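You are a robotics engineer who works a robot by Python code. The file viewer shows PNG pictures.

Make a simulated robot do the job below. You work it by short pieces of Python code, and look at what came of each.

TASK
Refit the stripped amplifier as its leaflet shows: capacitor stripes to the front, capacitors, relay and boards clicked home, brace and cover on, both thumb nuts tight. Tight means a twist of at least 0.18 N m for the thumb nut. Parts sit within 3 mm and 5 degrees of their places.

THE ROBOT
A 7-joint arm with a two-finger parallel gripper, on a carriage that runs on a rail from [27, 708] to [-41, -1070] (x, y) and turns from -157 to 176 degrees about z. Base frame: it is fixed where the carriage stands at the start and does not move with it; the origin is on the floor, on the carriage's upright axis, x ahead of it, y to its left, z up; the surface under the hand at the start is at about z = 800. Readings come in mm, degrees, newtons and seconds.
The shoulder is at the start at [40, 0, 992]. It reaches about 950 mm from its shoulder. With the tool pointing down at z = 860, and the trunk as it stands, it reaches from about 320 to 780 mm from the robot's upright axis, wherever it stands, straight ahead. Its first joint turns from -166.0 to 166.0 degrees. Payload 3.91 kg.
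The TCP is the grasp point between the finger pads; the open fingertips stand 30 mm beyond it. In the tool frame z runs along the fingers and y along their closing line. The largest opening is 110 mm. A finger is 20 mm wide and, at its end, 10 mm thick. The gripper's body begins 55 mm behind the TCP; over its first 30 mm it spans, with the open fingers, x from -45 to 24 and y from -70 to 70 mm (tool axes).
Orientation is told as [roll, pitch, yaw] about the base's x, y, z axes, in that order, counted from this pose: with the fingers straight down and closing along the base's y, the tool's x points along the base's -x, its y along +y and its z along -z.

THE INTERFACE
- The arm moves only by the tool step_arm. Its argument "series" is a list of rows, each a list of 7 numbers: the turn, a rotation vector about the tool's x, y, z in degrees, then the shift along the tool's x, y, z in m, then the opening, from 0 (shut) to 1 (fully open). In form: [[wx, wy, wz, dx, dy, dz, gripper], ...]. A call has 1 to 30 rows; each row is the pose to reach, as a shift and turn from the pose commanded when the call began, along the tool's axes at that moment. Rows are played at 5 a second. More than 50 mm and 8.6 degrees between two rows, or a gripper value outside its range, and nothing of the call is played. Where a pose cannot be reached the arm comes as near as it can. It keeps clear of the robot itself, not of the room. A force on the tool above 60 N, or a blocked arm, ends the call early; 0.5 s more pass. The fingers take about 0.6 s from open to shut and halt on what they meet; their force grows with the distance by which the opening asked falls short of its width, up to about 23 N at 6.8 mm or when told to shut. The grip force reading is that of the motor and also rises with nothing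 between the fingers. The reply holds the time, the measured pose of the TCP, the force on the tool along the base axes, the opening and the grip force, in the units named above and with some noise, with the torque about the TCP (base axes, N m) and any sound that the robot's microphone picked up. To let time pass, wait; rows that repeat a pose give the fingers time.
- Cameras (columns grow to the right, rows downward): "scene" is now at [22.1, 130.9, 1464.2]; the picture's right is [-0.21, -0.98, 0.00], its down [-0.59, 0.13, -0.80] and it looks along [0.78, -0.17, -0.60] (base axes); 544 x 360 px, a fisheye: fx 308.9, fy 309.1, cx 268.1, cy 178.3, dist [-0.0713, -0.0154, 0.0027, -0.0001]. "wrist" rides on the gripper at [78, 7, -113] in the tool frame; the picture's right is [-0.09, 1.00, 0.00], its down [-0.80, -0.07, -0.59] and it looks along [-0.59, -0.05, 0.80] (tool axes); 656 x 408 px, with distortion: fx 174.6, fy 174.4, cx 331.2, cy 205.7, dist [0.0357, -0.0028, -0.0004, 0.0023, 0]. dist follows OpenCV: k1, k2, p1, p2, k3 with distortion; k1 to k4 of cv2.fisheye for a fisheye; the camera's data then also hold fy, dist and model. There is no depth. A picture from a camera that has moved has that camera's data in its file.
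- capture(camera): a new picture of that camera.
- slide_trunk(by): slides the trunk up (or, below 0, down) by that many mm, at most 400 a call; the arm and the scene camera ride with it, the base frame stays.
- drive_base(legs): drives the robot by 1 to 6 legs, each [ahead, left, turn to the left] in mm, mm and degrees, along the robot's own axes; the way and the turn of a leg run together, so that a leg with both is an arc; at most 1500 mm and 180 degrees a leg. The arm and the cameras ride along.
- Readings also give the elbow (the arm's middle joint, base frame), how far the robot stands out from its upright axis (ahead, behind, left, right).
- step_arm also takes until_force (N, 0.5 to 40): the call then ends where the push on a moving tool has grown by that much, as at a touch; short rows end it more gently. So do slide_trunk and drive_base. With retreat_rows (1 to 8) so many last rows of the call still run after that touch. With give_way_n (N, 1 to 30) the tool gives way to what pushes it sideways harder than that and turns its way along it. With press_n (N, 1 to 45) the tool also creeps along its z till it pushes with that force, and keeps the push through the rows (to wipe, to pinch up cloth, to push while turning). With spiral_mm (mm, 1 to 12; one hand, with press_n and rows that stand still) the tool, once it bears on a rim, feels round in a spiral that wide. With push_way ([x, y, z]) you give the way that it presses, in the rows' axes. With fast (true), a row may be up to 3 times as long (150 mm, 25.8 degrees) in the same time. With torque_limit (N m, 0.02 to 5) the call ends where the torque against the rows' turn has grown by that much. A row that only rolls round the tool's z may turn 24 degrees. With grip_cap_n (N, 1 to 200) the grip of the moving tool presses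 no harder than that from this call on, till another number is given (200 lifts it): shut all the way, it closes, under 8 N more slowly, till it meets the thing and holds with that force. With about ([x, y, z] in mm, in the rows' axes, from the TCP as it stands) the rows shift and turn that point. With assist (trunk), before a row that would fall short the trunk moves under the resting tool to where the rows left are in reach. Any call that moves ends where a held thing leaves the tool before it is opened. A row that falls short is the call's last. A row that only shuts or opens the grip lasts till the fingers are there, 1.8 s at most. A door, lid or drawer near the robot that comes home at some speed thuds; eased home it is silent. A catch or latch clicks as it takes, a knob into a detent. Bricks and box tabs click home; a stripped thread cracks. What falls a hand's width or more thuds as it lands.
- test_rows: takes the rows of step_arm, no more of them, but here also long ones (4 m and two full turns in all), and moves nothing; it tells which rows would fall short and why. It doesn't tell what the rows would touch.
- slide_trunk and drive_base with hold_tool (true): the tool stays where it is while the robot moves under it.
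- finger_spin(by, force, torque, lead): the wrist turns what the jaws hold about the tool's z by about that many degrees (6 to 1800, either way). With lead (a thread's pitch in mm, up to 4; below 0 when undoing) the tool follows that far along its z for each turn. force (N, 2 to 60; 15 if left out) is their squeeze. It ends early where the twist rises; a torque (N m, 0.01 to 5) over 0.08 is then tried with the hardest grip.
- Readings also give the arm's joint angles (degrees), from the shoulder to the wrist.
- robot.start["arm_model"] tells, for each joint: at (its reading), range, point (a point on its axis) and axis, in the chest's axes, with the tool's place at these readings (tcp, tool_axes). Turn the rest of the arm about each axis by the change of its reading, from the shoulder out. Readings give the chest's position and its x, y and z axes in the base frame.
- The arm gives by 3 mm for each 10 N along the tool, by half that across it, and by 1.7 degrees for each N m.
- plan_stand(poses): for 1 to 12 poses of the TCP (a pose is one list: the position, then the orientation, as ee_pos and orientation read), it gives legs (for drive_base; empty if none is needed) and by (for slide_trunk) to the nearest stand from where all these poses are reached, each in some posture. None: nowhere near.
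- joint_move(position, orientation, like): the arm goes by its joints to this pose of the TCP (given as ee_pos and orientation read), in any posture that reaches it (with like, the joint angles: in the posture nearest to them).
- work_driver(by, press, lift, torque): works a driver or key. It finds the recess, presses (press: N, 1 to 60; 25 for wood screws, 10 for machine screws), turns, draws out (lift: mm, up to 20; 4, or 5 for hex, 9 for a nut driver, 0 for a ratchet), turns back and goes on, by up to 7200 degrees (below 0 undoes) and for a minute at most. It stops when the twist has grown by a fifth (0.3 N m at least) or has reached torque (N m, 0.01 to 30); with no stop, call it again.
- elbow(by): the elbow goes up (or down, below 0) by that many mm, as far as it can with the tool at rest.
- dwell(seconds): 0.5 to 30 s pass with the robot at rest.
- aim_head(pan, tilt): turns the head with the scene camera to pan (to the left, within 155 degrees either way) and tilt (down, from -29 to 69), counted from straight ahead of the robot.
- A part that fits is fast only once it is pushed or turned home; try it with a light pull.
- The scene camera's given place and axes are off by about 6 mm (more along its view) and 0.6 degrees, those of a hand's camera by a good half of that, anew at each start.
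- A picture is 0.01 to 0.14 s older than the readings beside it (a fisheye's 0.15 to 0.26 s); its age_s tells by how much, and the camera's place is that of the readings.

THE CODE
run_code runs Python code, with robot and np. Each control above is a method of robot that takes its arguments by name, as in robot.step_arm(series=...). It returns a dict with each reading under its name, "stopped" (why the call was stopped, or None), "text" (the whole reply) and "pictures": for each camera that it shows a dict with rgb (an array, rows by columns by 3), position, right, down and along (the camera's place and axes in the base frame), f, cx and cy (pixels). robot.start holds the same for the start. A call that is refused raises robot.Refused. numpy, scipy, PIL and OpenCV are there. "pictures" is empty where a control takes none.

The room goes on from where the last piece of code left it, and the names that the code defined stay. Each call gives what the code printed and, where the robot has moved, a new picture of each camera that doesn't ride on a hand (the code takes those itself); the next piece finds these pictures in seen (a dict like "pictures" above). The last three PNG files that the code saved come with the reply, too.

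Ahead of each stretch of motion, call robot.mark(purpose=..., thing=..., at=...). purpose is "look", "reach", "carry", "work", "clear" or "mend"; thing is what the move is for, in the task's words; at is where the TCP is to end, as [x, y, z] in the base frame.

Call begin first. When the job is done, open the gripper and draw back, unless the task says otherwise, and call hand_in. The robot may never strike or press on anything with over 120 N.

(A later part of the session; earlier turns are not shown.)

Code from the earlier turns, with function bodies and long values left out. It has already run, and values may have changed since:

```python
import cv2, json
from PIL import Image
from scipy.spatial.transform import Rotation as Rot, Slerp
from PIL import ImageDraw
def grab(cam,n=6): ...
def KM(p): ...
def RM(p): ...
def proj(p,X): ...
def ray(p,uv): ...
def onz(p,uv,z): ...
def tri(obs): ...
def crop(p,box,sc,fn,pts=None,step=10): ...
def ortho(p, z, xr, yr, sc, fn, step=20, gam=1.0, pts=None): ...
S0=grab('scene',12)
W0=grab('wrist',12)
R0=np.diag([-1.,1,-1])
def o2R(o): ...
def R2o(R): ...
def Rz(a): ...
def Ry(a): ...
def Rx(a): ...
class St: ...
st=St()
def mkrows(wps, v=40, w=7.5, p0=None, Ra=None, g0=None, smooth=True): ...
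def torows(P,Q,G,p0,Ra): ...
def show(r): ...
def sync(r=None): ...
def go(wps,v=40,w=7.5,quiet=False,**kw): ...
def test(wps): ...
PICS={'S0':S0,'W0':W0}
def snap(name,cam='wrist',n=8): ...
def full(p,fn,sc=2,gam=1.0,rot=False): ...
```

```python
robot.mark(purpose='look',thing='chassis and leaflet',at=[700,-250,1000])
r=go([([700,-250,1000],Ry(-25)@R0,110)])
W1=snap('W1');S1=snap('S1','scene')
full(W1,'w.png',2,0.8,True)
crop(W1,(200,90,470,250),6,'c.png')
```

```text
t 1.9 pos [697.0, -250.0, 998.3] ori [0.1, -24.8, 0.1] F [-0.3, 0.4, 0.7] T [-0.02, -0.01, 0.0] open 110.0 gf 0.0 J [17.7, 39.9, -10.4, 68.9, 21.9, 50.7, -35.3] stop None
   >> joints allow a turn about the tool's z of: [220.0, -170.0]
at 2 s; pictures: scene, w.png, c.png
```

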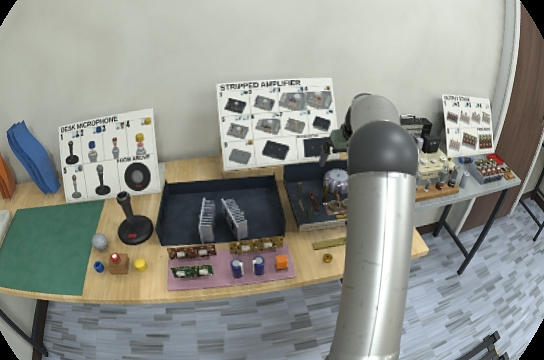

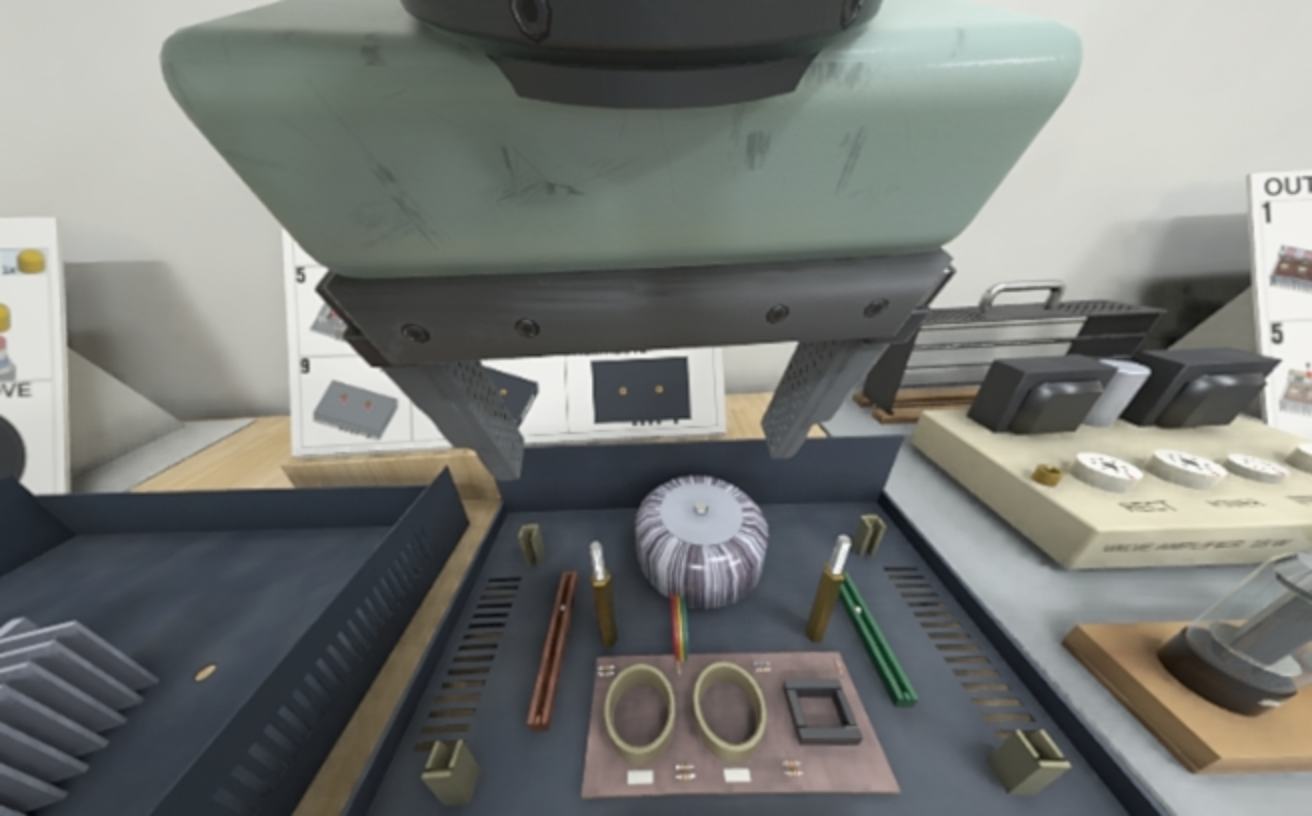

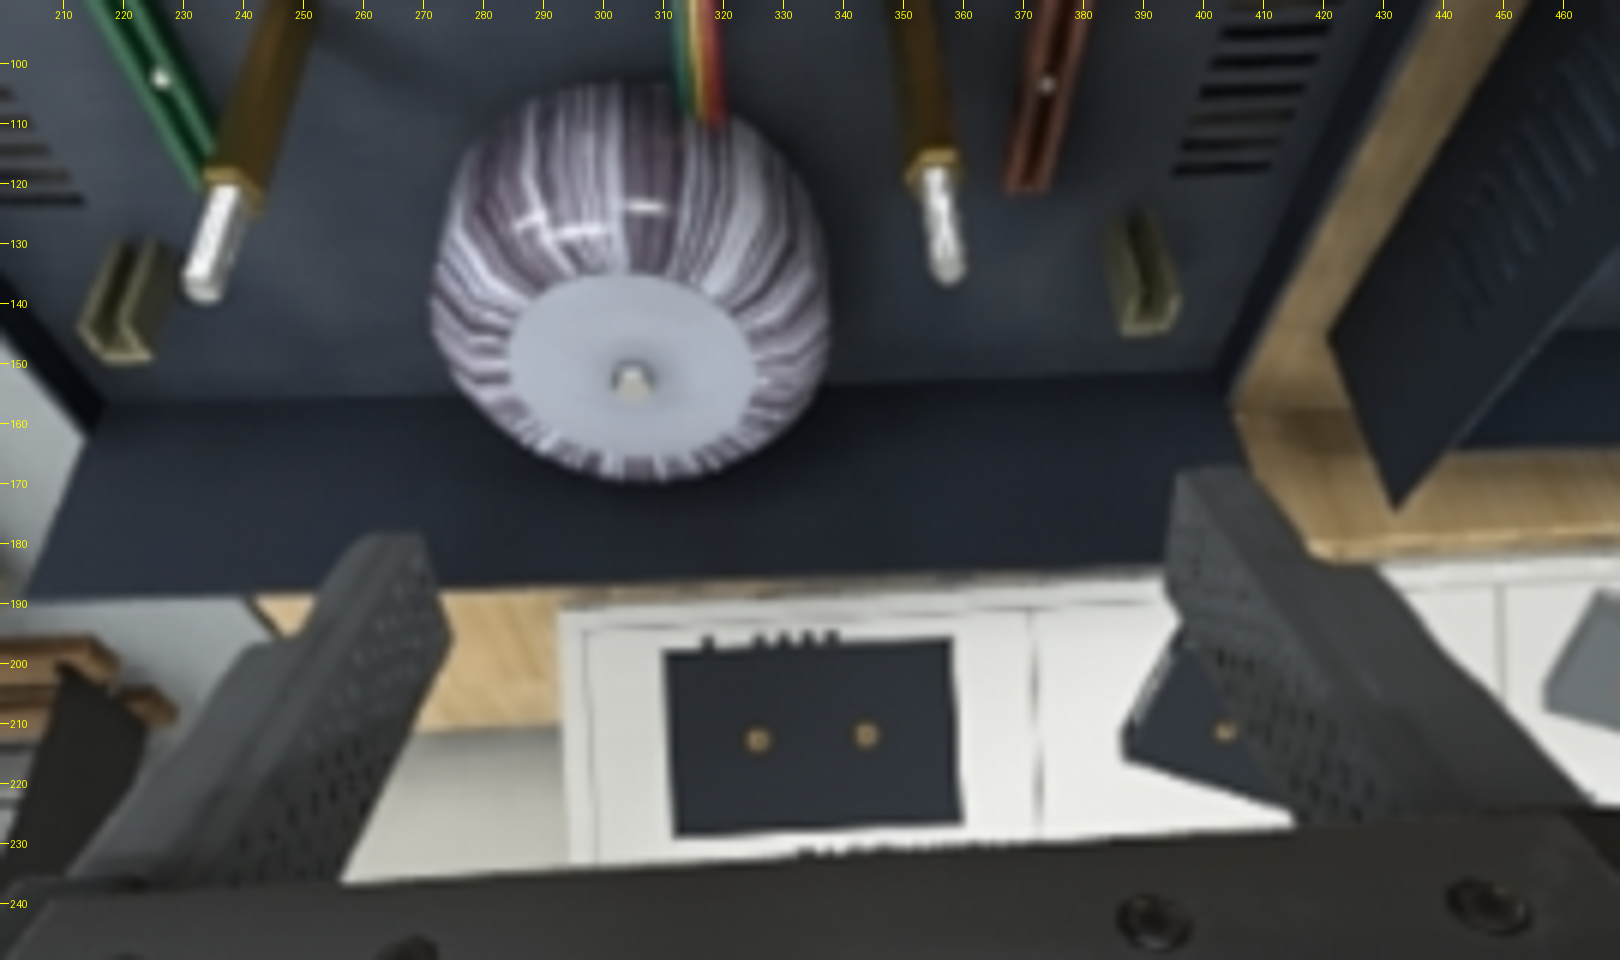

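```python
print('nut on leaflet R',tri([(S0,(321.7,146.4)),(W1,(326,212.7))]))
print('nut on leaflet L',tri([(S0,(311.8,147)),(W1,(344,212))]))
print('BL corner',tri([(S0,(223.5,170.5)),(W1,(655-292/2,407-456/2))]))
print('5',tri([(S0,(222.7,118.8)),(W1,(655-300/2,407-275/2))]))
print('9',tri([(S0,(225.3,144.5)),(W1,(655-305/2,407-366/2))]))
print('bolt',tri([(S0,(338,175)),(W1,(305,153.8))]))
print('white mark',tri([(W1,(655-640/2,407-777/2)),(W0,(322.7,208))]))
print('white mark2',tri([(W1,(655-737/2,407-775/2)),(W0,(304.4,208.3))]))
for W in (W0,W1):
    p,R=W['ee']; print(R.T@(W['position']-p), R.T@RM(W))
```

```text
nut on leaflet R (array([ 957.15, -278.27,  870.49]), [[0.4, -1.5], [0.7, -2.3]])
nut on leaflet L (array([ 951.45, -235.11,  875.37]), [[0.3, -1.4], [0.5, -2.1]])
BL corner (array([903.23, 102.03, 850.24]), [[-0.1, -1.3], [0.2, -2.2]])
5 (array([ 990.41,   82.73, 1009.31]), [[0.6, -2.1], [0.9, -3.6]])
9 (array([946.54,  84.59, 929.2 ]), [[0.2, -1.6], [0.5, -2.7]])
bolt (array([ 834.31, -305.19,  808.25]), [[0.8, 1.0], [1.3, 2.0]])
white mark (array([ 648.52, -237.49,  815.18]), [[0.1, 0.1], [-0.1, -0.0]])
white mark2 (array([ 644.83, -285.65,  815.74]), [[0.1, 0.0], [-0.0, -0.0]])
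[  80.1    5.8 -109.8] [[-0.09 -0.8  -0.59]
 [ 1.   -0.07 -0.05]
 [-0.   -0.6   0.8 ]]
[  78.35    5.1  -110.77] [[-0.09 -0.8  -0.59]
 [ 1.   -0.07 -0.05]
 [ 0.   -0.59  0.8 ]]
at 2 s; pictures: none, as the robot has not moved
```

```python
test([([900,-110,1115],Ry(-72)@R0)])
robot.mark(purpose='look',thing='leaflet',at=[900,-110,1115])
r=go([([900,-110,1115],Ry(-72)@R0,110)])
W2=snap('W2',n=12);S2=snap('S2','scene')
full(W2,'w.png',2,1,True)
```

```text
every row is in reach
t 3.8 pos [894.9, -111.9, 1113.9] ori [-0.5, -71.9, 0.5] F [0.2, 1.0, 0.0] T [-0.01, 0.02, -0.02] open 110.0 gf 0.1 J [14.0, 48.6, 9.9, 54.0, 34.6, 8.1, -43.8] stop None
   >> joints allow a turn about the tool's z of: [240.0, -210.0]
at 4 s; pictures: scene, w.png
```

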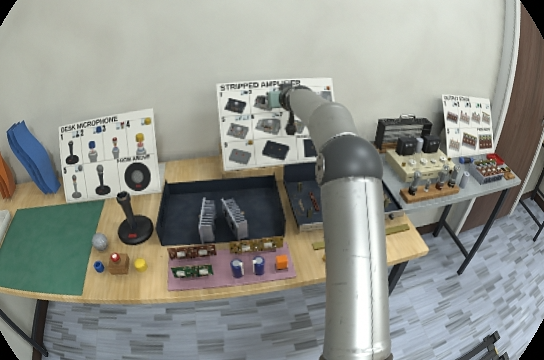

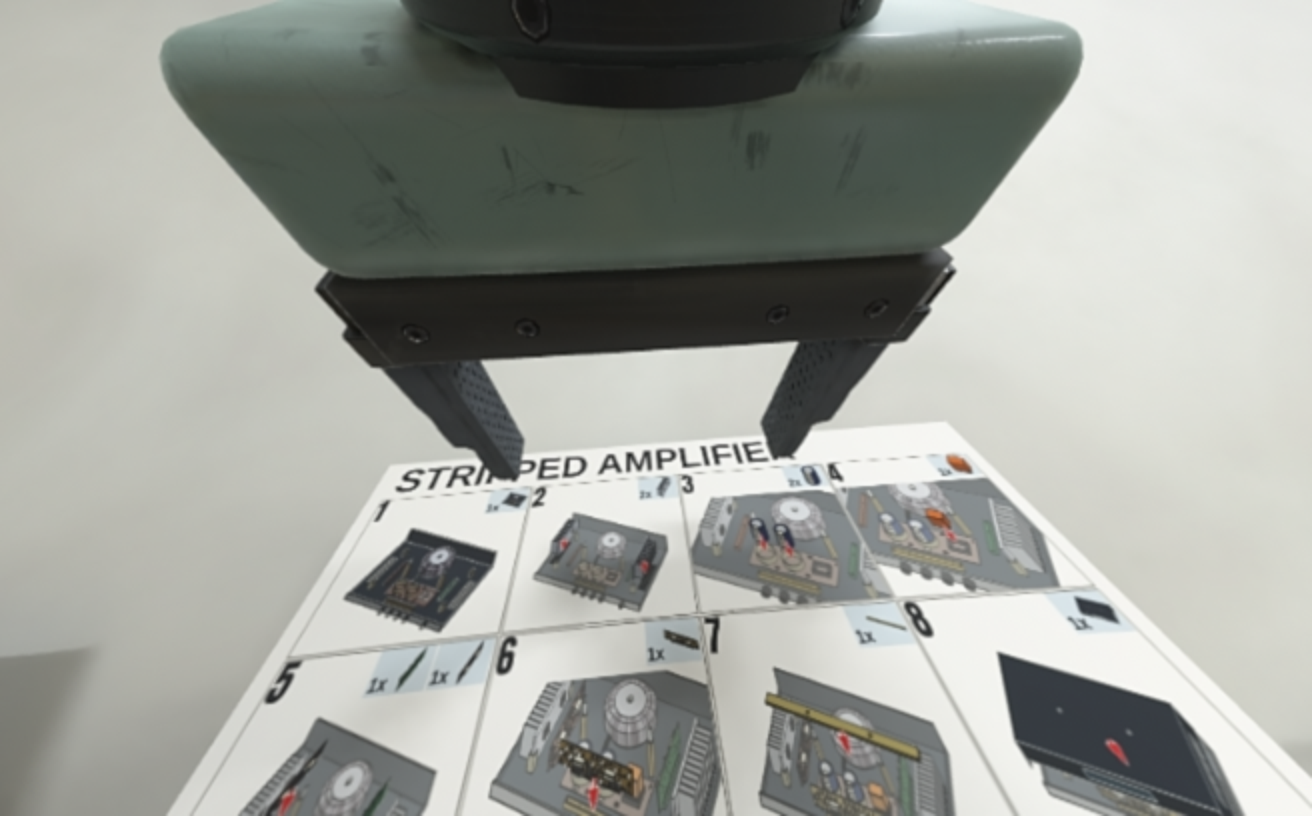

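```python
im=Image.fromarray(W2['rgb']).rotate(180)
im.crop((250,225,550,315)).resize((1800,540),Image.LANCZOS).save('a.png')
im.crop((110,305,365,408)).resize((255*7,103*7),Image.LANCZOS).save('b.png')
im.crop((350,290,630,408)).resize((280*6,118*6),Image.LANCZOS).save('c.png')
def fl(u,v): return (655.25-u/2,407.25-v/2)
print('5',tri([(W2,fl(283,680)),(W1,fl(300,275))]))
print('TL',tri([(W2,fl(390,466)),(S0,(215.5,83))]))
p,R=W2['ee']; print(R.T@(W2['position']-p))
```

```text
5 (array([ 968.52,   61.19, 1019.28]), [[-0.7, 0.1], [0.3, 0.0]])
TL (array([1050.69,   93.12, 1124.37]), [[5.9, -4.9], [1.5, -2.4]])
[  80.68    7.47 -113.34]
at 4 s; pictures: a.png, b.png, c.png
```

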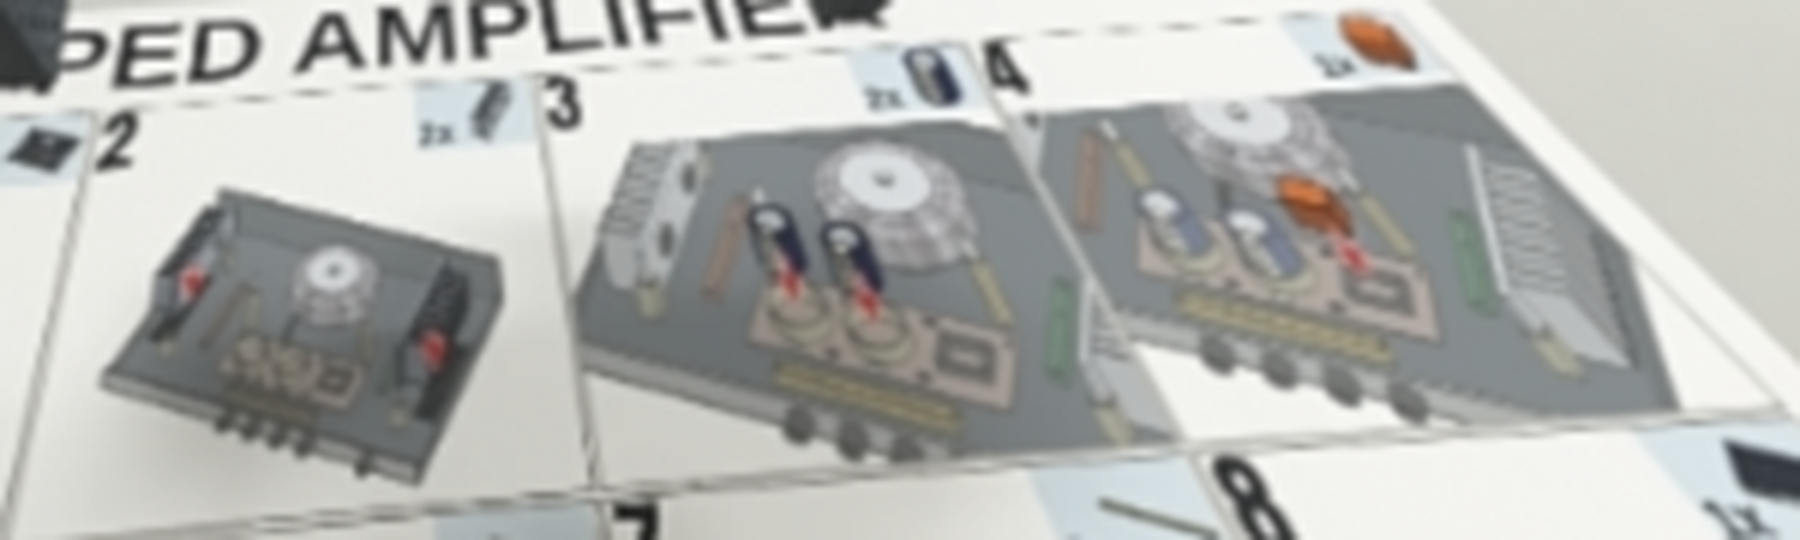

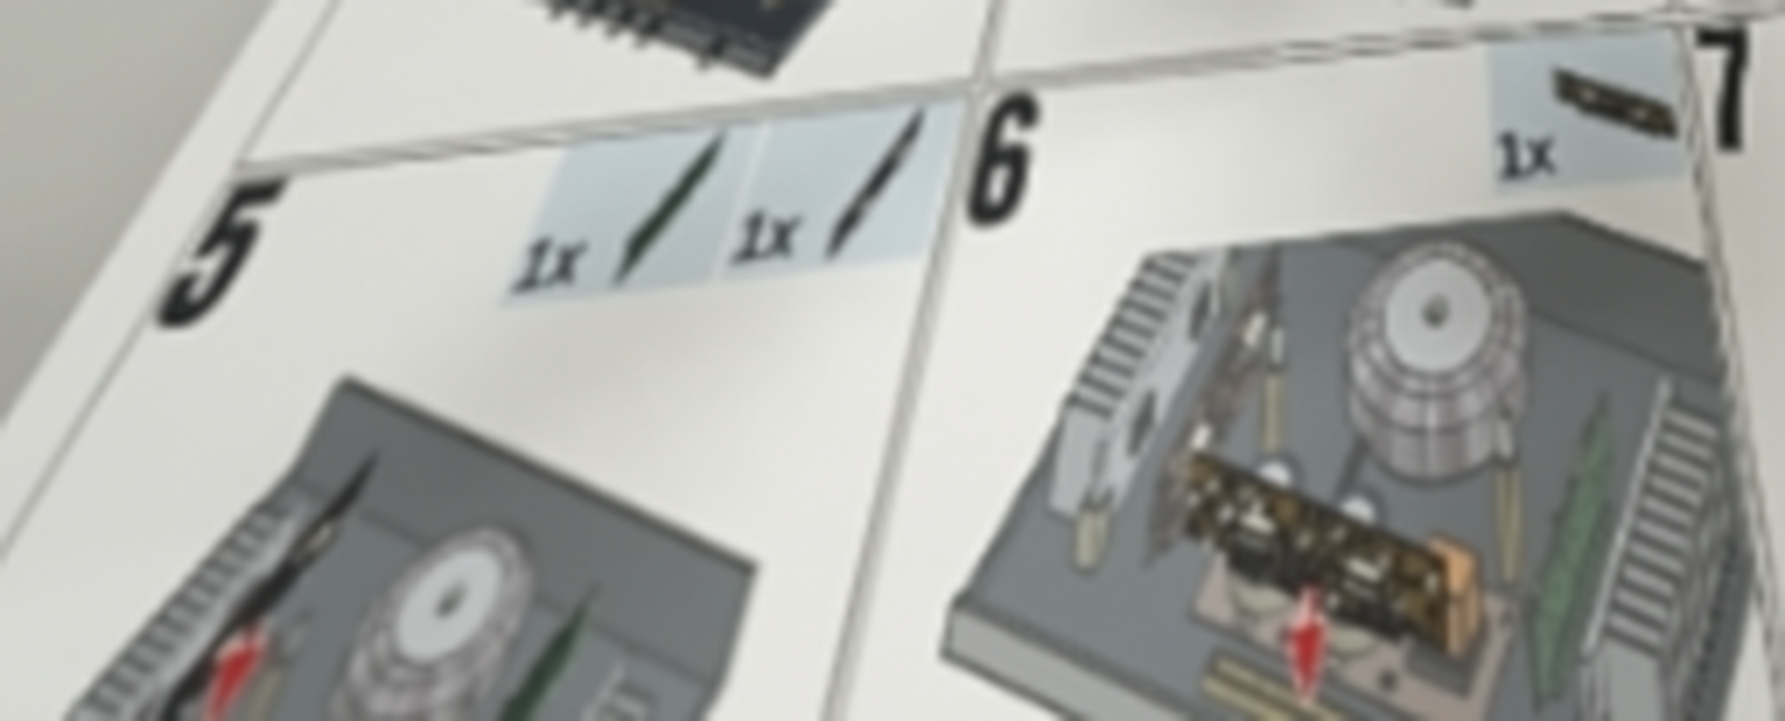

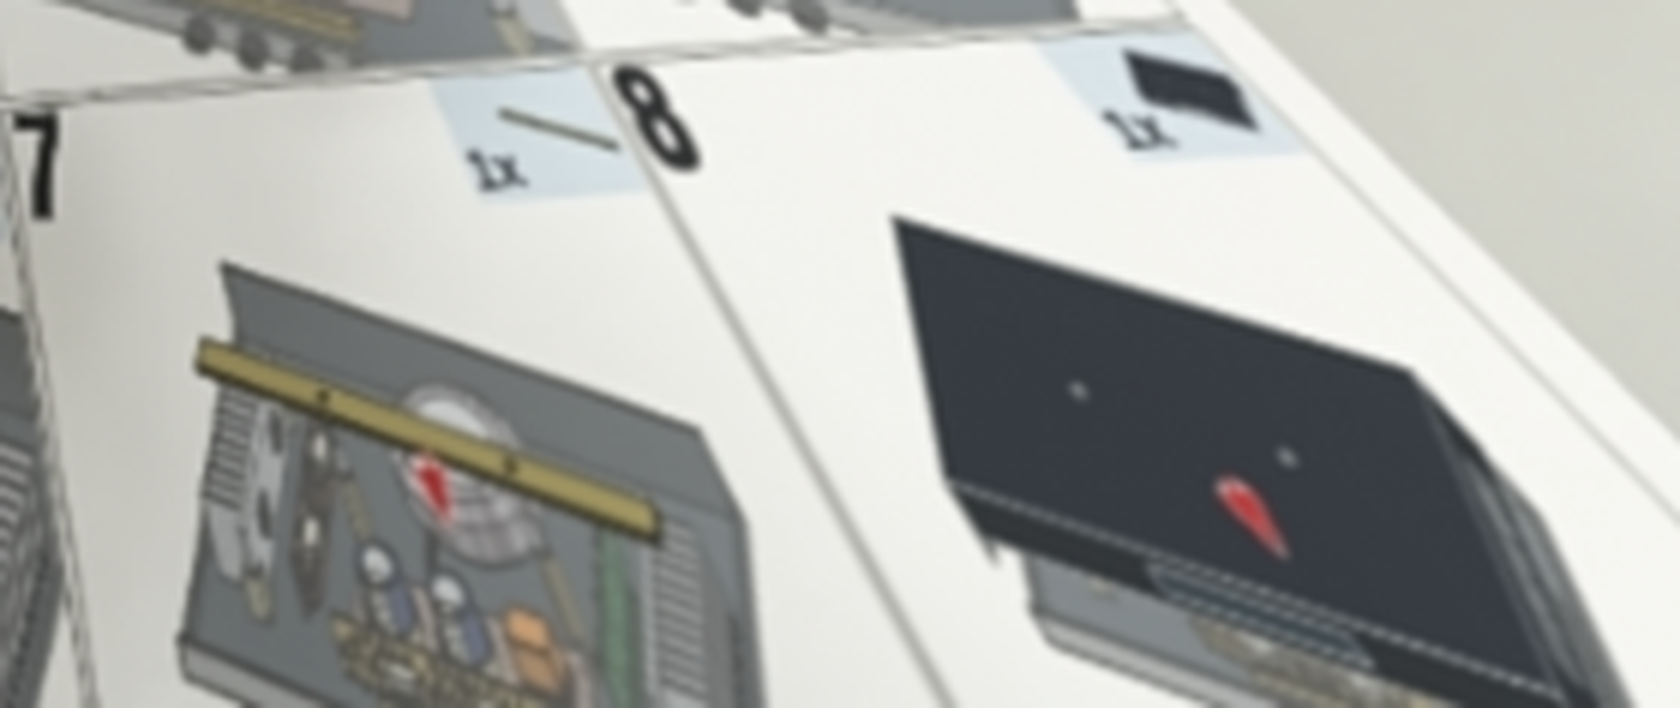

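```python
sync()
test([([690,165,975],Rz(-4)@R0)])
robot.mark(purpose='reach',thing='heat sink',at=[700,175,875])
r=go([([790,-20,1070],Ry(-42)@R0,100),([690,165,975],Rz(-4)@R0,75)])
W3=snap('W3');S3=snap('S3','scene')
full(W3,'w.png',2,0.8,True)
p,R=W3['ee']; print(R.T@(W3['position']-p))
```

```text
every row is in reach
t 6.3 pos [692.5, 166.2, 973.8] ori [0.1, -0.2, -3.9] F [0.7, -0.4, 0.5] T [0.03, 0.0, 0.0] open 74.9 gf 0.0 J [-24.5, 50.9, -23.8, 51.6, 18.6, 80.2, 9.6] stop None
   >> joints allow a turn about the tool's z of: [170.0, -200.0]
[  77.98    6.08 -114.96]
at 6 s; pictures: scene, w.png
```

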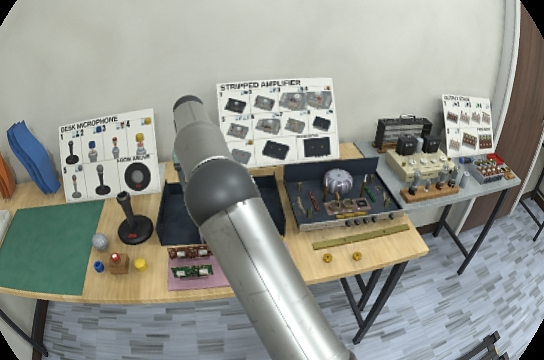

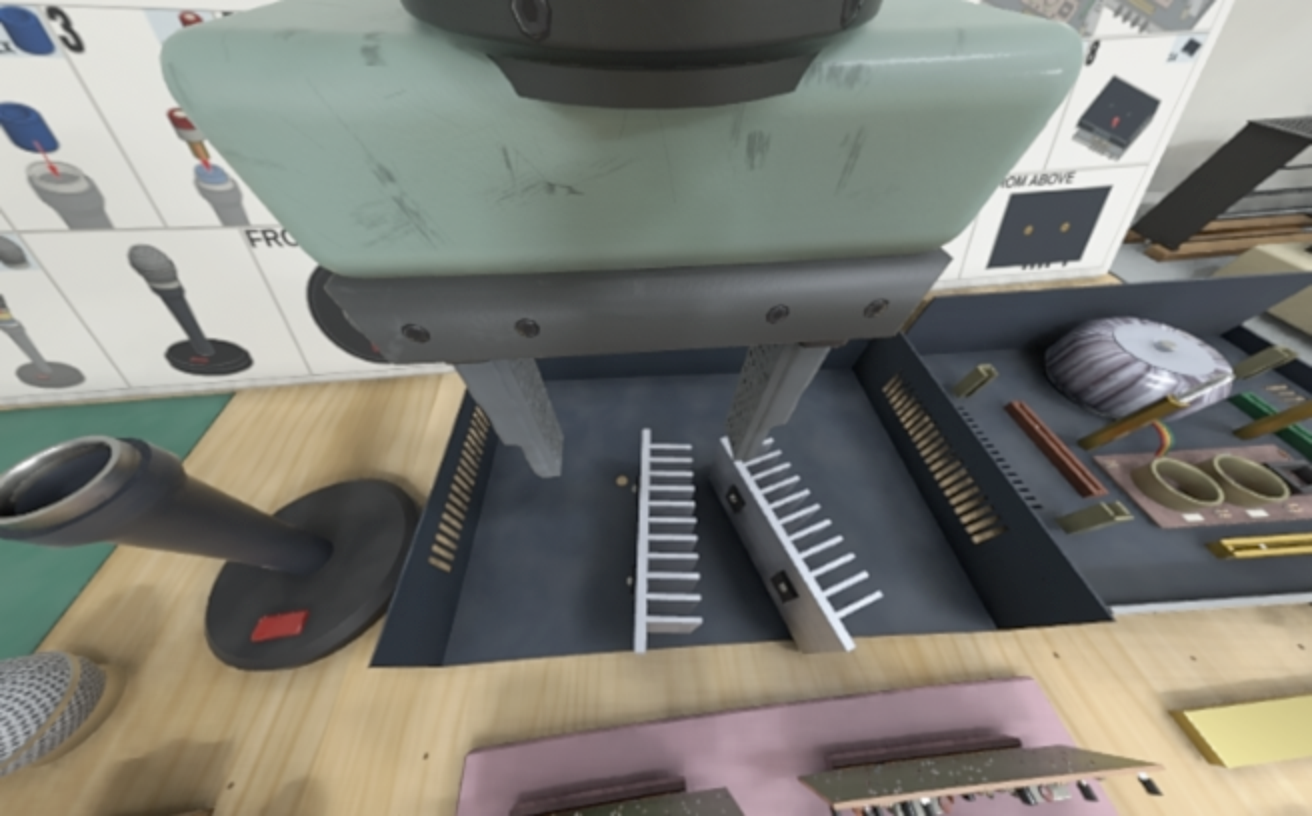

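```python
def crop(p,box,sc,fn,pts=None,step=10,gam=0.8,lines=None):
    x0,y0,x1,y1=box
    im=Image.fromarray((255*(p['rgb'][y0:y1,x0:x1]/255.)**gam).astype(np.uint8)).resize(((x1-x0)*sc,(y1-y0)*sc),Image.BICUBIC)
    d=ImageDraw.Draw(im)
    for x in range((x0//step+1)*step,x1,step):
        X=(x-x0+.5)*sc; d.line([(X,0),(X,8)],fill='yellow'); d.text((X-8,9),str(x),fill='yellow')
    for y in range((y0//step+1)*step,y1,step):
        Y=(y-y0+.5)*sc; d.line([(0,Y),(8,Y)],fill='yellow'); d.text((10,Y-5),str(y),fill='yellow')
    if pts is not None:
        for u,v in proj(p,pts):
            X=(u-x0+.5)*sc;Y=(v-y0+.5)*sc; d.ellipse([X-2,Y-2,X+2,Y+2],fill='red')
    if lines is not None:
        for L in lines:
            L=np.array(L,float); LL=np.concatenate([np.linspace(L[i],L[i+1],8) for i in range(len(L)-1)])
            uv=proj(p,LL); d.line([((u-x0+.5)*sc,(v-y0+.5)*sc) for u,v in uv if u>-900],fill='red')
    im.save(fn)
def U(box,sc): return lambda X,Y:(box[0]+X/sc-.5,box[1]+Y/sc-.5)
crop(W3,(200,60,370,210),9,'a.png')
crop(W3,(0,20,200,260),6,'b.png')
crop(W1,(100,0,480,160),5,'c.png')
```

```text
at 6 s; pictures: a.png, b.png, c.png
```

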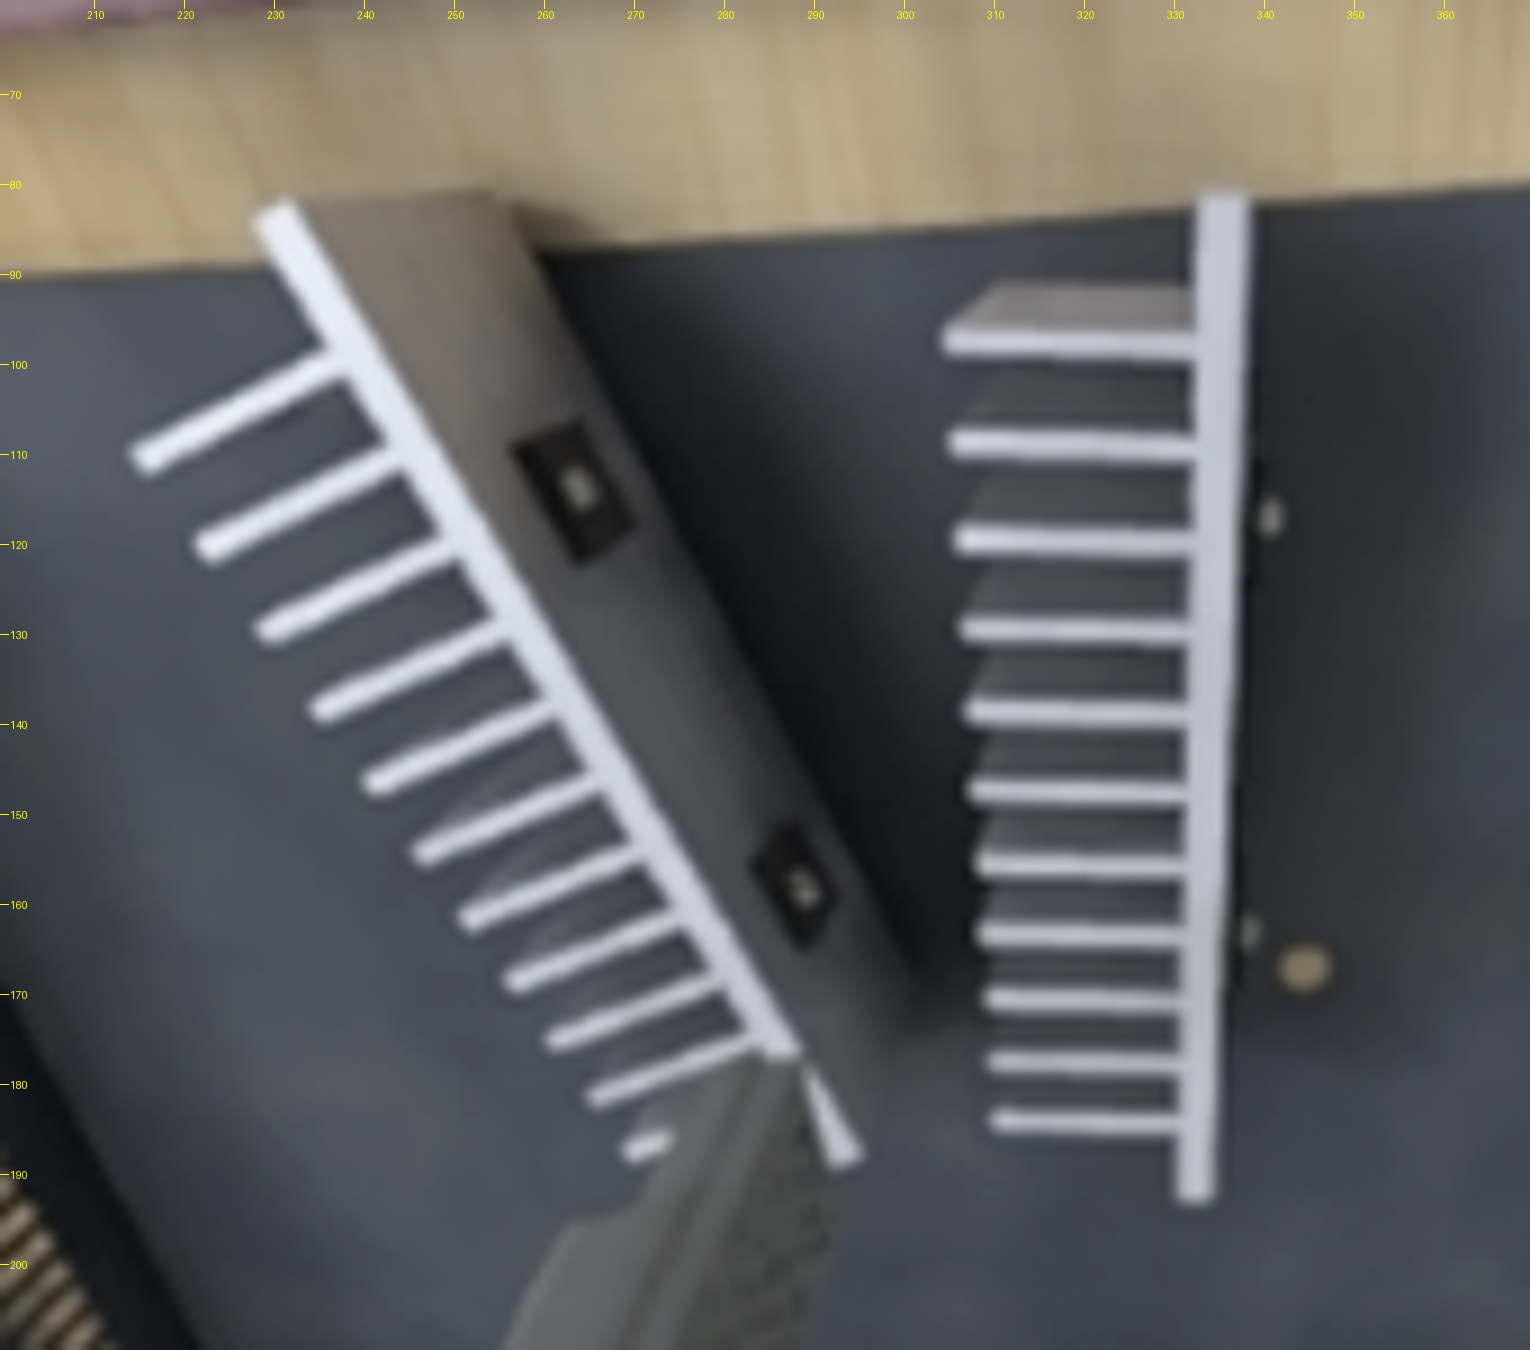

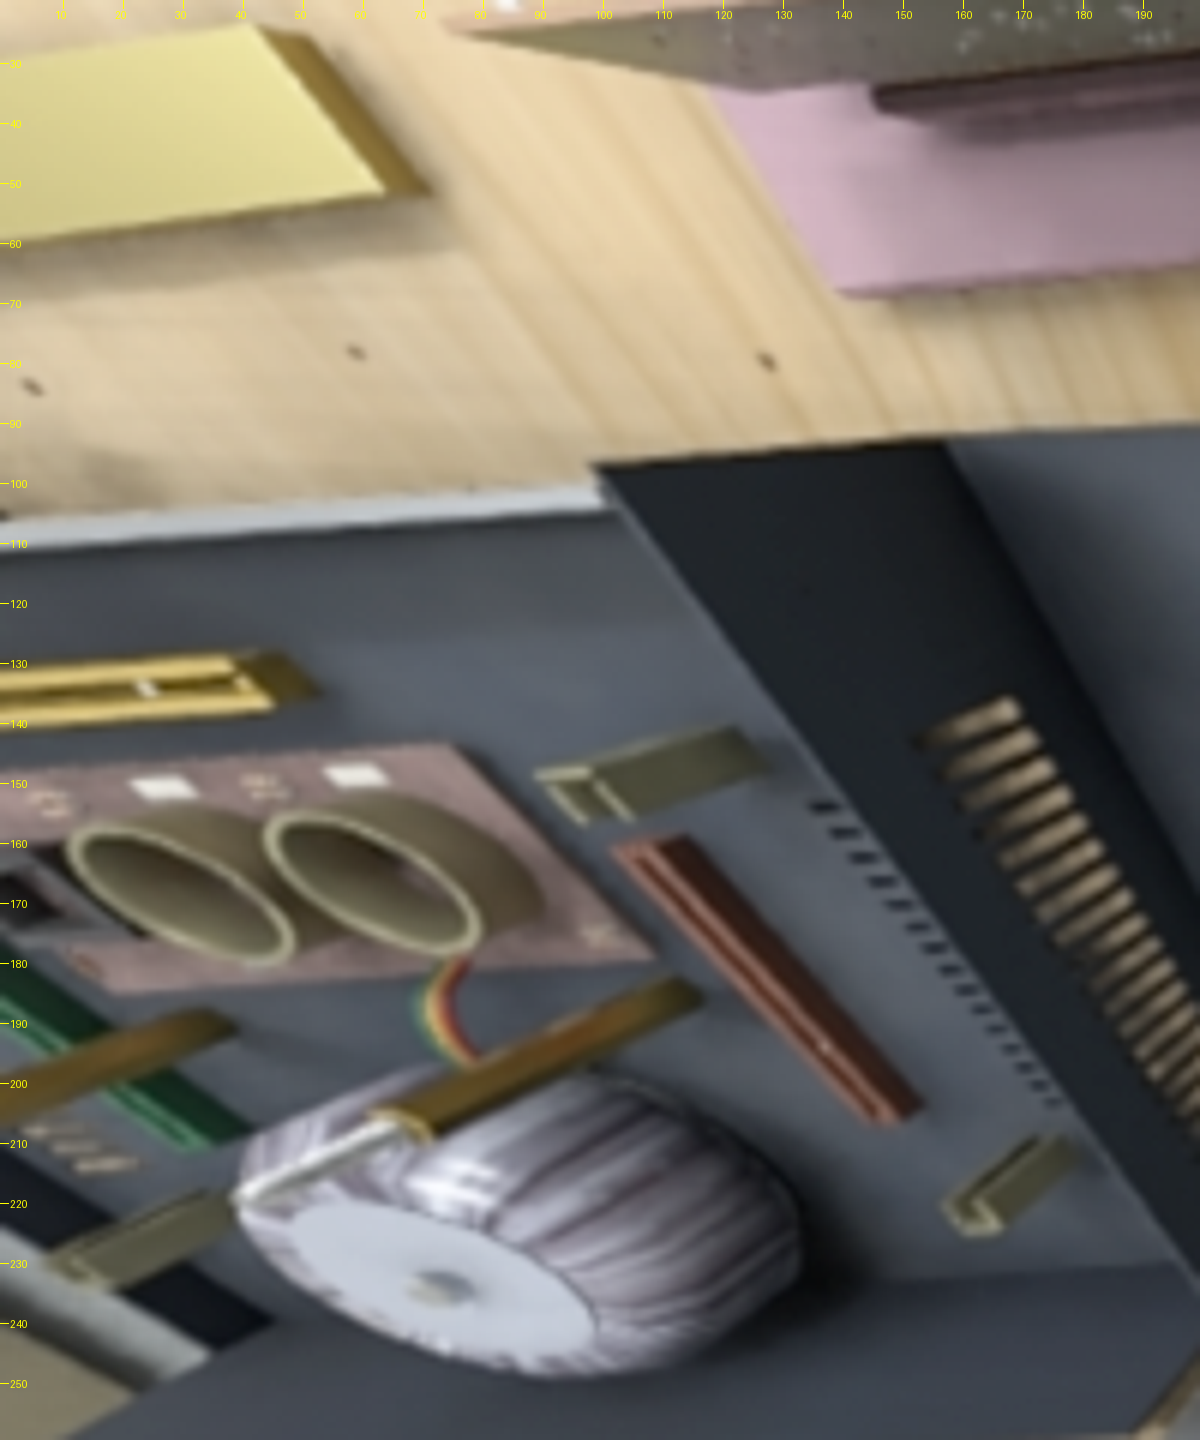

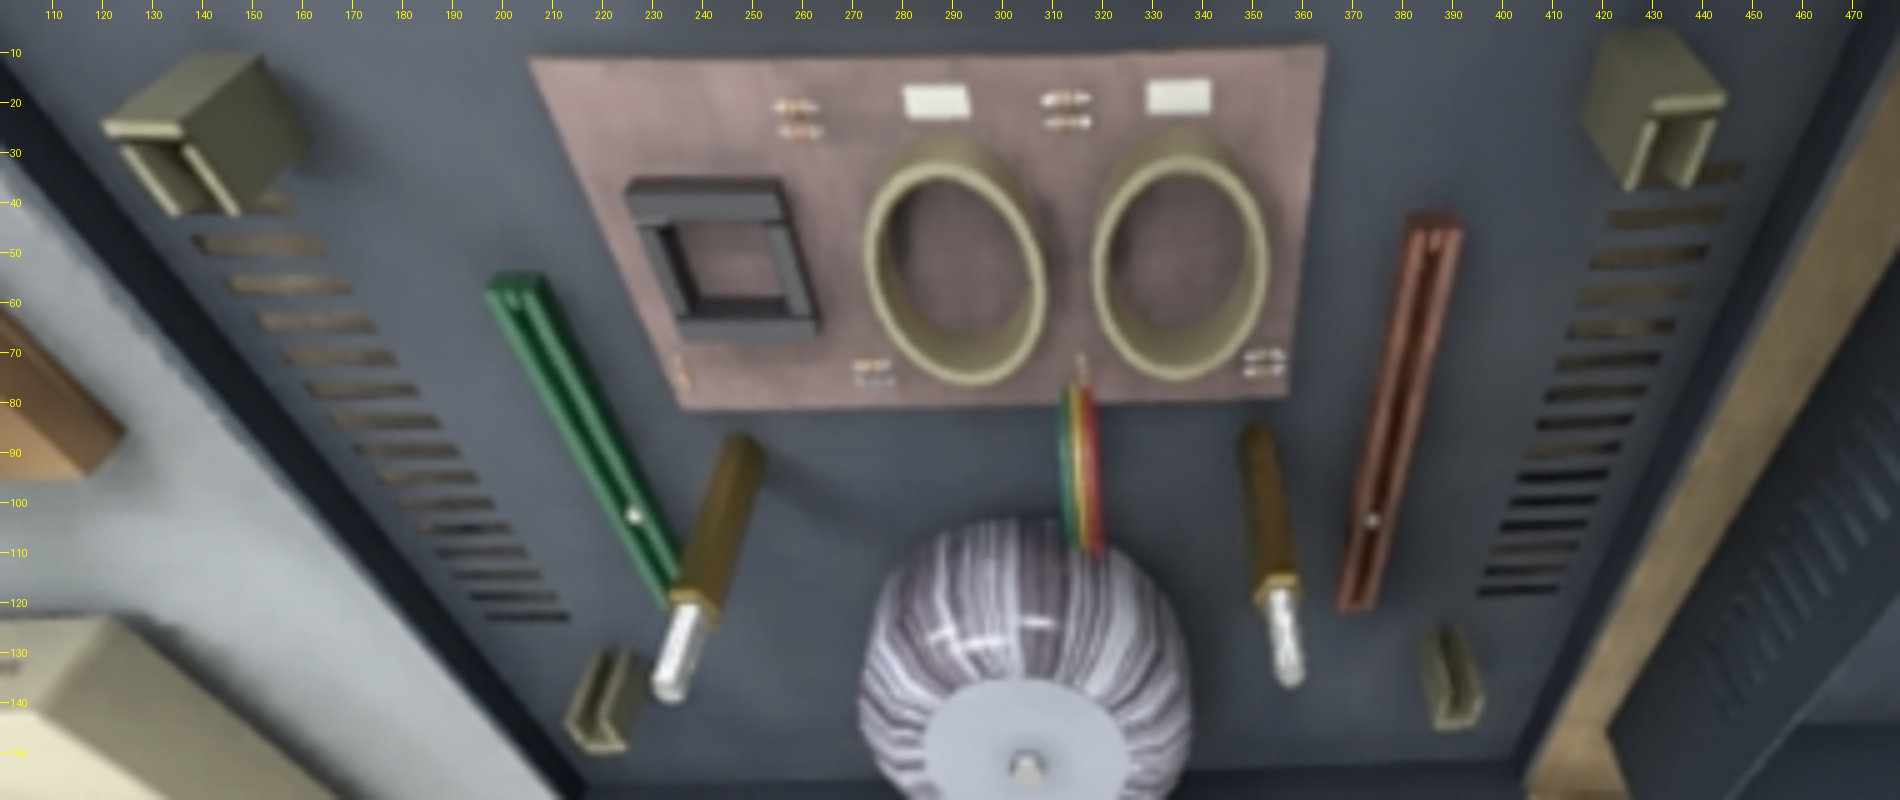

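```python
from scipy.optimize import least_squares
OBS={}
def ob(name,pic,uv): OBS.setdefault(name,{})[pic]=np.array(uv,float)
u3=U((0,20),6);u1=U((100,0),5);u0=U((210,110),8);u0b=U((390,90),6);u3a=U((200,60),9);u1b=U((200,90),6)
ob('markL','W3',u3(356,775));ob('markL','W1',u1(1179,97));ob('markL','W0',u0(905,788))
ob('markR','W3',u3(163,788));ob('markR','W1',u1(936,102));ob('markR','W0',u0(759,790))
ob('spot1','W3',u3(767,361));ob('spot1','W0',u0(1383,558))
ob('spot2','W3',u3(356,352));ob('spot2','W0',u0(1107,547))
ob('spot3','W3',u3(32,387));ob('spot3','W0',u0(871,554))
ob('pcbFL','W3',u3(452,743));ob('pcbFL','W1',u1(1327,45));ob('pcbFL','W0',u0(992,769))
ob('pcbFR','W1',u1(528,58));ob('pcbFR','W0',u0(524,775))
ob('pcbBL','W3',u3(659,959));ob('pcbBL','W1',u1(1288,396));ob('pcbBL','W0',u0(991,906))
ob('pcbBR','W3',u3(112,994));ob('pcbBR','W1',u1(682,409));ob('pcbBR','W0',u0(560,911))
ob('bolt','W3',u3(432,1291));ob('bolt','W1',u1(1027,769))
ob('keyRed','W3',u3(825,1045));ob('keyRed','W1',u1(1372,520))
ob('keyGreen','W0',u0(506,965));ob('keyGreen','W1',u1(634,514))
ob('keyYel','W3',u3(146,688));ob('keyYel','W0',u0(838,740))
ob('postL','W3',u3(243,1198));ob('postL','W1',u1(1290,675))
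ob('hsA_near','W3',u3a(1224,191));ob('hsA_near','W0',u0b(777,660))
ob('hsB_near','W3',u3a(271,208));ob('hsB_near','W0',u0b(463,650))
ob('covNL_bot','W3',fl(442,665));ob('covNL_bot','W0',u0b(962,577))
ob('covNL_top','W3',fl(369,667));ob('covNL_top','W0',u0b(1185,680))
CAL={'W':np.zeros(6),'S':np.zeros(6)};DP={}
def adj(p,c,d=None):
    R=RM(p);pos=p['position']+R@c[3:];R=R@Rot.from_rotvec(np.radians(c[:3])).as_matrix()
    if d is not None: pos=pos+d[3:];R=Rot.from_rotvec(np.radians(d[:3])).as_matrix()@R
    q=dict(p);q['position']=pos;q['right'],q['down'],q['along']=R.T;return q
def C(n,own=True): return adj(PICS[n],CAL[n[0]],DP.get(n) if own else None)
PT={}
def ba(sp=0.5,sr=0.08,verbose=True):
    names=[n for n in OBS if len(OBS[n])>1];pics=sorted({k for n in names for k in OBS[n]})
    X0=[tri([(C(k),uv) for k,uv in OBS[n].items()])[0] for n in names]
    idx={k:[i for i,n in enumerate(names) if k in OBS[n]] for k in pics};uvs={k:np.array([OBS[names[i]][k] for i in idx[k]]) for k in pics}
    m=12+6*len(pics)
    def f(x,det=False):
        c={'W':x[:6],'S':x[6:12]};X=x[m:].reshape(-1,3);o=[];D={}
        for j,k in enumerate(pics):
            d=x[12+6*j:18+6*j];e=proj(adj(PICS[k],c[k[0]],d),X[idx[k]])-uvs[k];D[k]=e
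            o+=[e.ravel()/0.3,d[:3]/sr,d[3:]/sp]
        o+=[x[:3]/0.4,x[3:6]/3,x[6:9]/0.7,x[9:12]/7]
        return D if det else np.concatenate(o)
    s=least_squares(f,np.r_[CAL['W'],CAL['S'],np.zeros(6*len(pics)),np.ravel(X0)],loss='soft_l1',f_scale=2)
    x=s.x;CAL['W']=x[:6];CAL['S']=x[6:12];sd=np.sqrt(np.diag(np.linalg.inv(s.jac.T@s.jac)))
    print('calW',x[:6],'+-',sd[:6],'calS',x[6:12]);D=f(x,True)
    for j,k in enumerate(pics):
        DP[k]=x[12+6*j:18+6*j];e=np.linalg.norm(D[k],axis=1)
        if verbose: print(k,DP[k],'rms',e.mean().round(2),'worst',names[idx[k][e.argmax()]],e.max().round(2))
    for i,n in enumerate(names):
        PT[n]=x[m+3*i:m+3*i+3]
        if verbose is True: print(n,PT[n],sd[m+3*i:m+3*i+3].round(1))
ba()
print(Rot.from_matrix(np.array([W['ee'][1].T@RM(W) for W in (W0,W1,W2,W3)])).as_euler('xyz',degrees=True))
```

```text
calW [-0.09  0.06 -0.05  0.06 -0.1  -1.12] +- [0.27 0.14 0.16 2.97 2.28 2.4 ] calS [ 0.  0. -0.  0. -0.  0.]
W0 [-0.02 -0.01 -0.01 -0.01 -0.04  0.05] rms 0.11 worst pcbFL 0.28
W1 [ 0.    0.01  0.01 -0.04  0.06 -0.06] rms 0.07 worst keyRed 0.2
W3 [ 0.02 -0.01  0.    0.05 -0.02  0.01] rms 0.08 worst keyRed 0.32
markL [ 647.31 -237.19  818.21] [3.2 3.1 2.4]
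markR [ 643.95 -285.12  818.07] [3.3 3.1 2.5]
spot1 [584.52 -84.11 802.5 ] [3.3 3.2 2.3]
spot2 [ 572.7  -167.03  802.01] [3.3 3.2 2.4]
spot3 [ 569.41 -238.97  801.98] [3.4 3.2 2.5]
pcbFL [ 643.5  -208.41  817.15] [3.2 3.1 2.3]
pcbFR [ 633.76 -361.53  814.26] [3.3 3.2 3.4]
pcbBL [ 701.8  -212.42  818.16] [3.2 3.1 2.4]
pcbBR [ 690.93 -364.19  818.11] [3.3 3.1 2.6]
bolt [ 769.26 -292.    868.66] [3.2 3.1 2.4]
keyRed [ 732.96 -187.34  822.06] [3.2 3.1 2.4]
keyGreen [ 713.23 -389.94  820.27] [3.7 3.5 4.2]
keyYel [ 623.39 -255.42  821.93] [3.3 3.2 2.4]
postL [ 712.14 -220.36  906.52] [3.  3.  2.2]
hsA_near [620.9  181.09 871.29] [3.  3.1 2.5]
hsB_near [606.77  75.49 871.13] [3.  3.1 2.3]
covNL_bot [638.05 307.21 804.97] [3.2 3.4 3.2]
covNL_top [637.25 307.86 876.71] [3.  3.4 3.1]
[[-36.55   0.04  95.08]
 [-36.5   -0.01  95.05]
 [-36.71  -0.17  95.17]
 [-36.51  -0.04  95.04]]
at 6 s; pictures: none, as the robot has not moved
```

```python
MR=Rot.from_euler('xyz',[-36.53,0,95.06],degrees=True).as_matrix();MT=np.array([78.2,6.9,-112.8])
def tcp_of(p):
    R=RM(p)@MR.T; return p['position']-R@MT,R
def now(): return tcp_of(robot.capture(camera='wrist')['pictures']['wrist'])
for n in('W0','W1','W2','W3'):
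    p,R=tcp_of(PICS[n]);print(n,p,R2o(R),PICS[n]['ee'][0],R2o(PICS[n]['ee'][1]))
p,R=now();print(p,R2o(R))
def toolpts(n,X):
    p,R=tcp_of(PICS[n]);return p+np.array(X,float)@R.T
def fingers(n,op=None):
    h=(PICS[n].get('open',110) if op is None else op)/2
    return [toolpts(n,[[10,s*h,-30],[10,s*h,30],[-10,s*h,30],[-10,s*h,-30]]) for s in(1,-1)]+[toolpts(n,[[10,s*h,30],[10,s*(h+10),30]]) for s in(1,-1)]
crop(C('W1',False),(200,150,470,250),6,'a.png',lines=fingers('W1'))
crop(C('W3',False),(200,150,470,250),6,'b.png',lines=fingers('W3'))
c=C('W3')
for nm,pts in dict(A=[(1224,191),(1194,1204),(941,339),(989,1118),(967,789),(1231,795),(1197,195),(1252,195)],B=[(271,208),(848,1164),(135,462),(623,1155),(459,921)]).items():
    print(nm,onz(c,[u3a(*q) for q in pts],871.2))
```

```text
W0 [ 450.24 -197.34 1069.43] [ 0.04 -0.02 -0.02] [ 452.1 -196.3 1072.4] [0. 0. 0.]
W1 [ 697.69 -251.8   996.34] [  0.09 -24.77   0.11] [ 697.  -250.   998.3] [  0.1 -24.8   0.1]
W2 [ 893.48 -111.85 1112.08] [ -0.35 -72.06   0.15] [ 894.9 -111.9 1113.9] [ -0.5 -71.9   0.5]
W3 [692.6  165.32 975.93] [ 0.06 -0.17 -3.88] [692.5 166.2 973.8] [ 0.1 -0.2 -3.9]
[692.6  165.32 975.93] [ 0.06 -0.17 -3.88]
A [[620.91 181.09 871.2 ]
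 [752.76 157.81 871.2 ]
 [629.43 146.45 871.2 ]
 [731.76 128.17 871.2 ]
 [680.74 137.02 871.2 ]
 [687.21 172.93 871.2 ]
 [620.78 178.07 871.2 ]
 [621.75 184.13 871.2 ]]
B [[606.74  75.56 871.2 ]
 [736.53 103.76 871.2 ]
 [627.6   46.68 871.2 ]
 [729.38  68.65 871.2 ]
 [688.27  59.8  871.2 ]]
at 6 s; pictures: a.png, b.png
```

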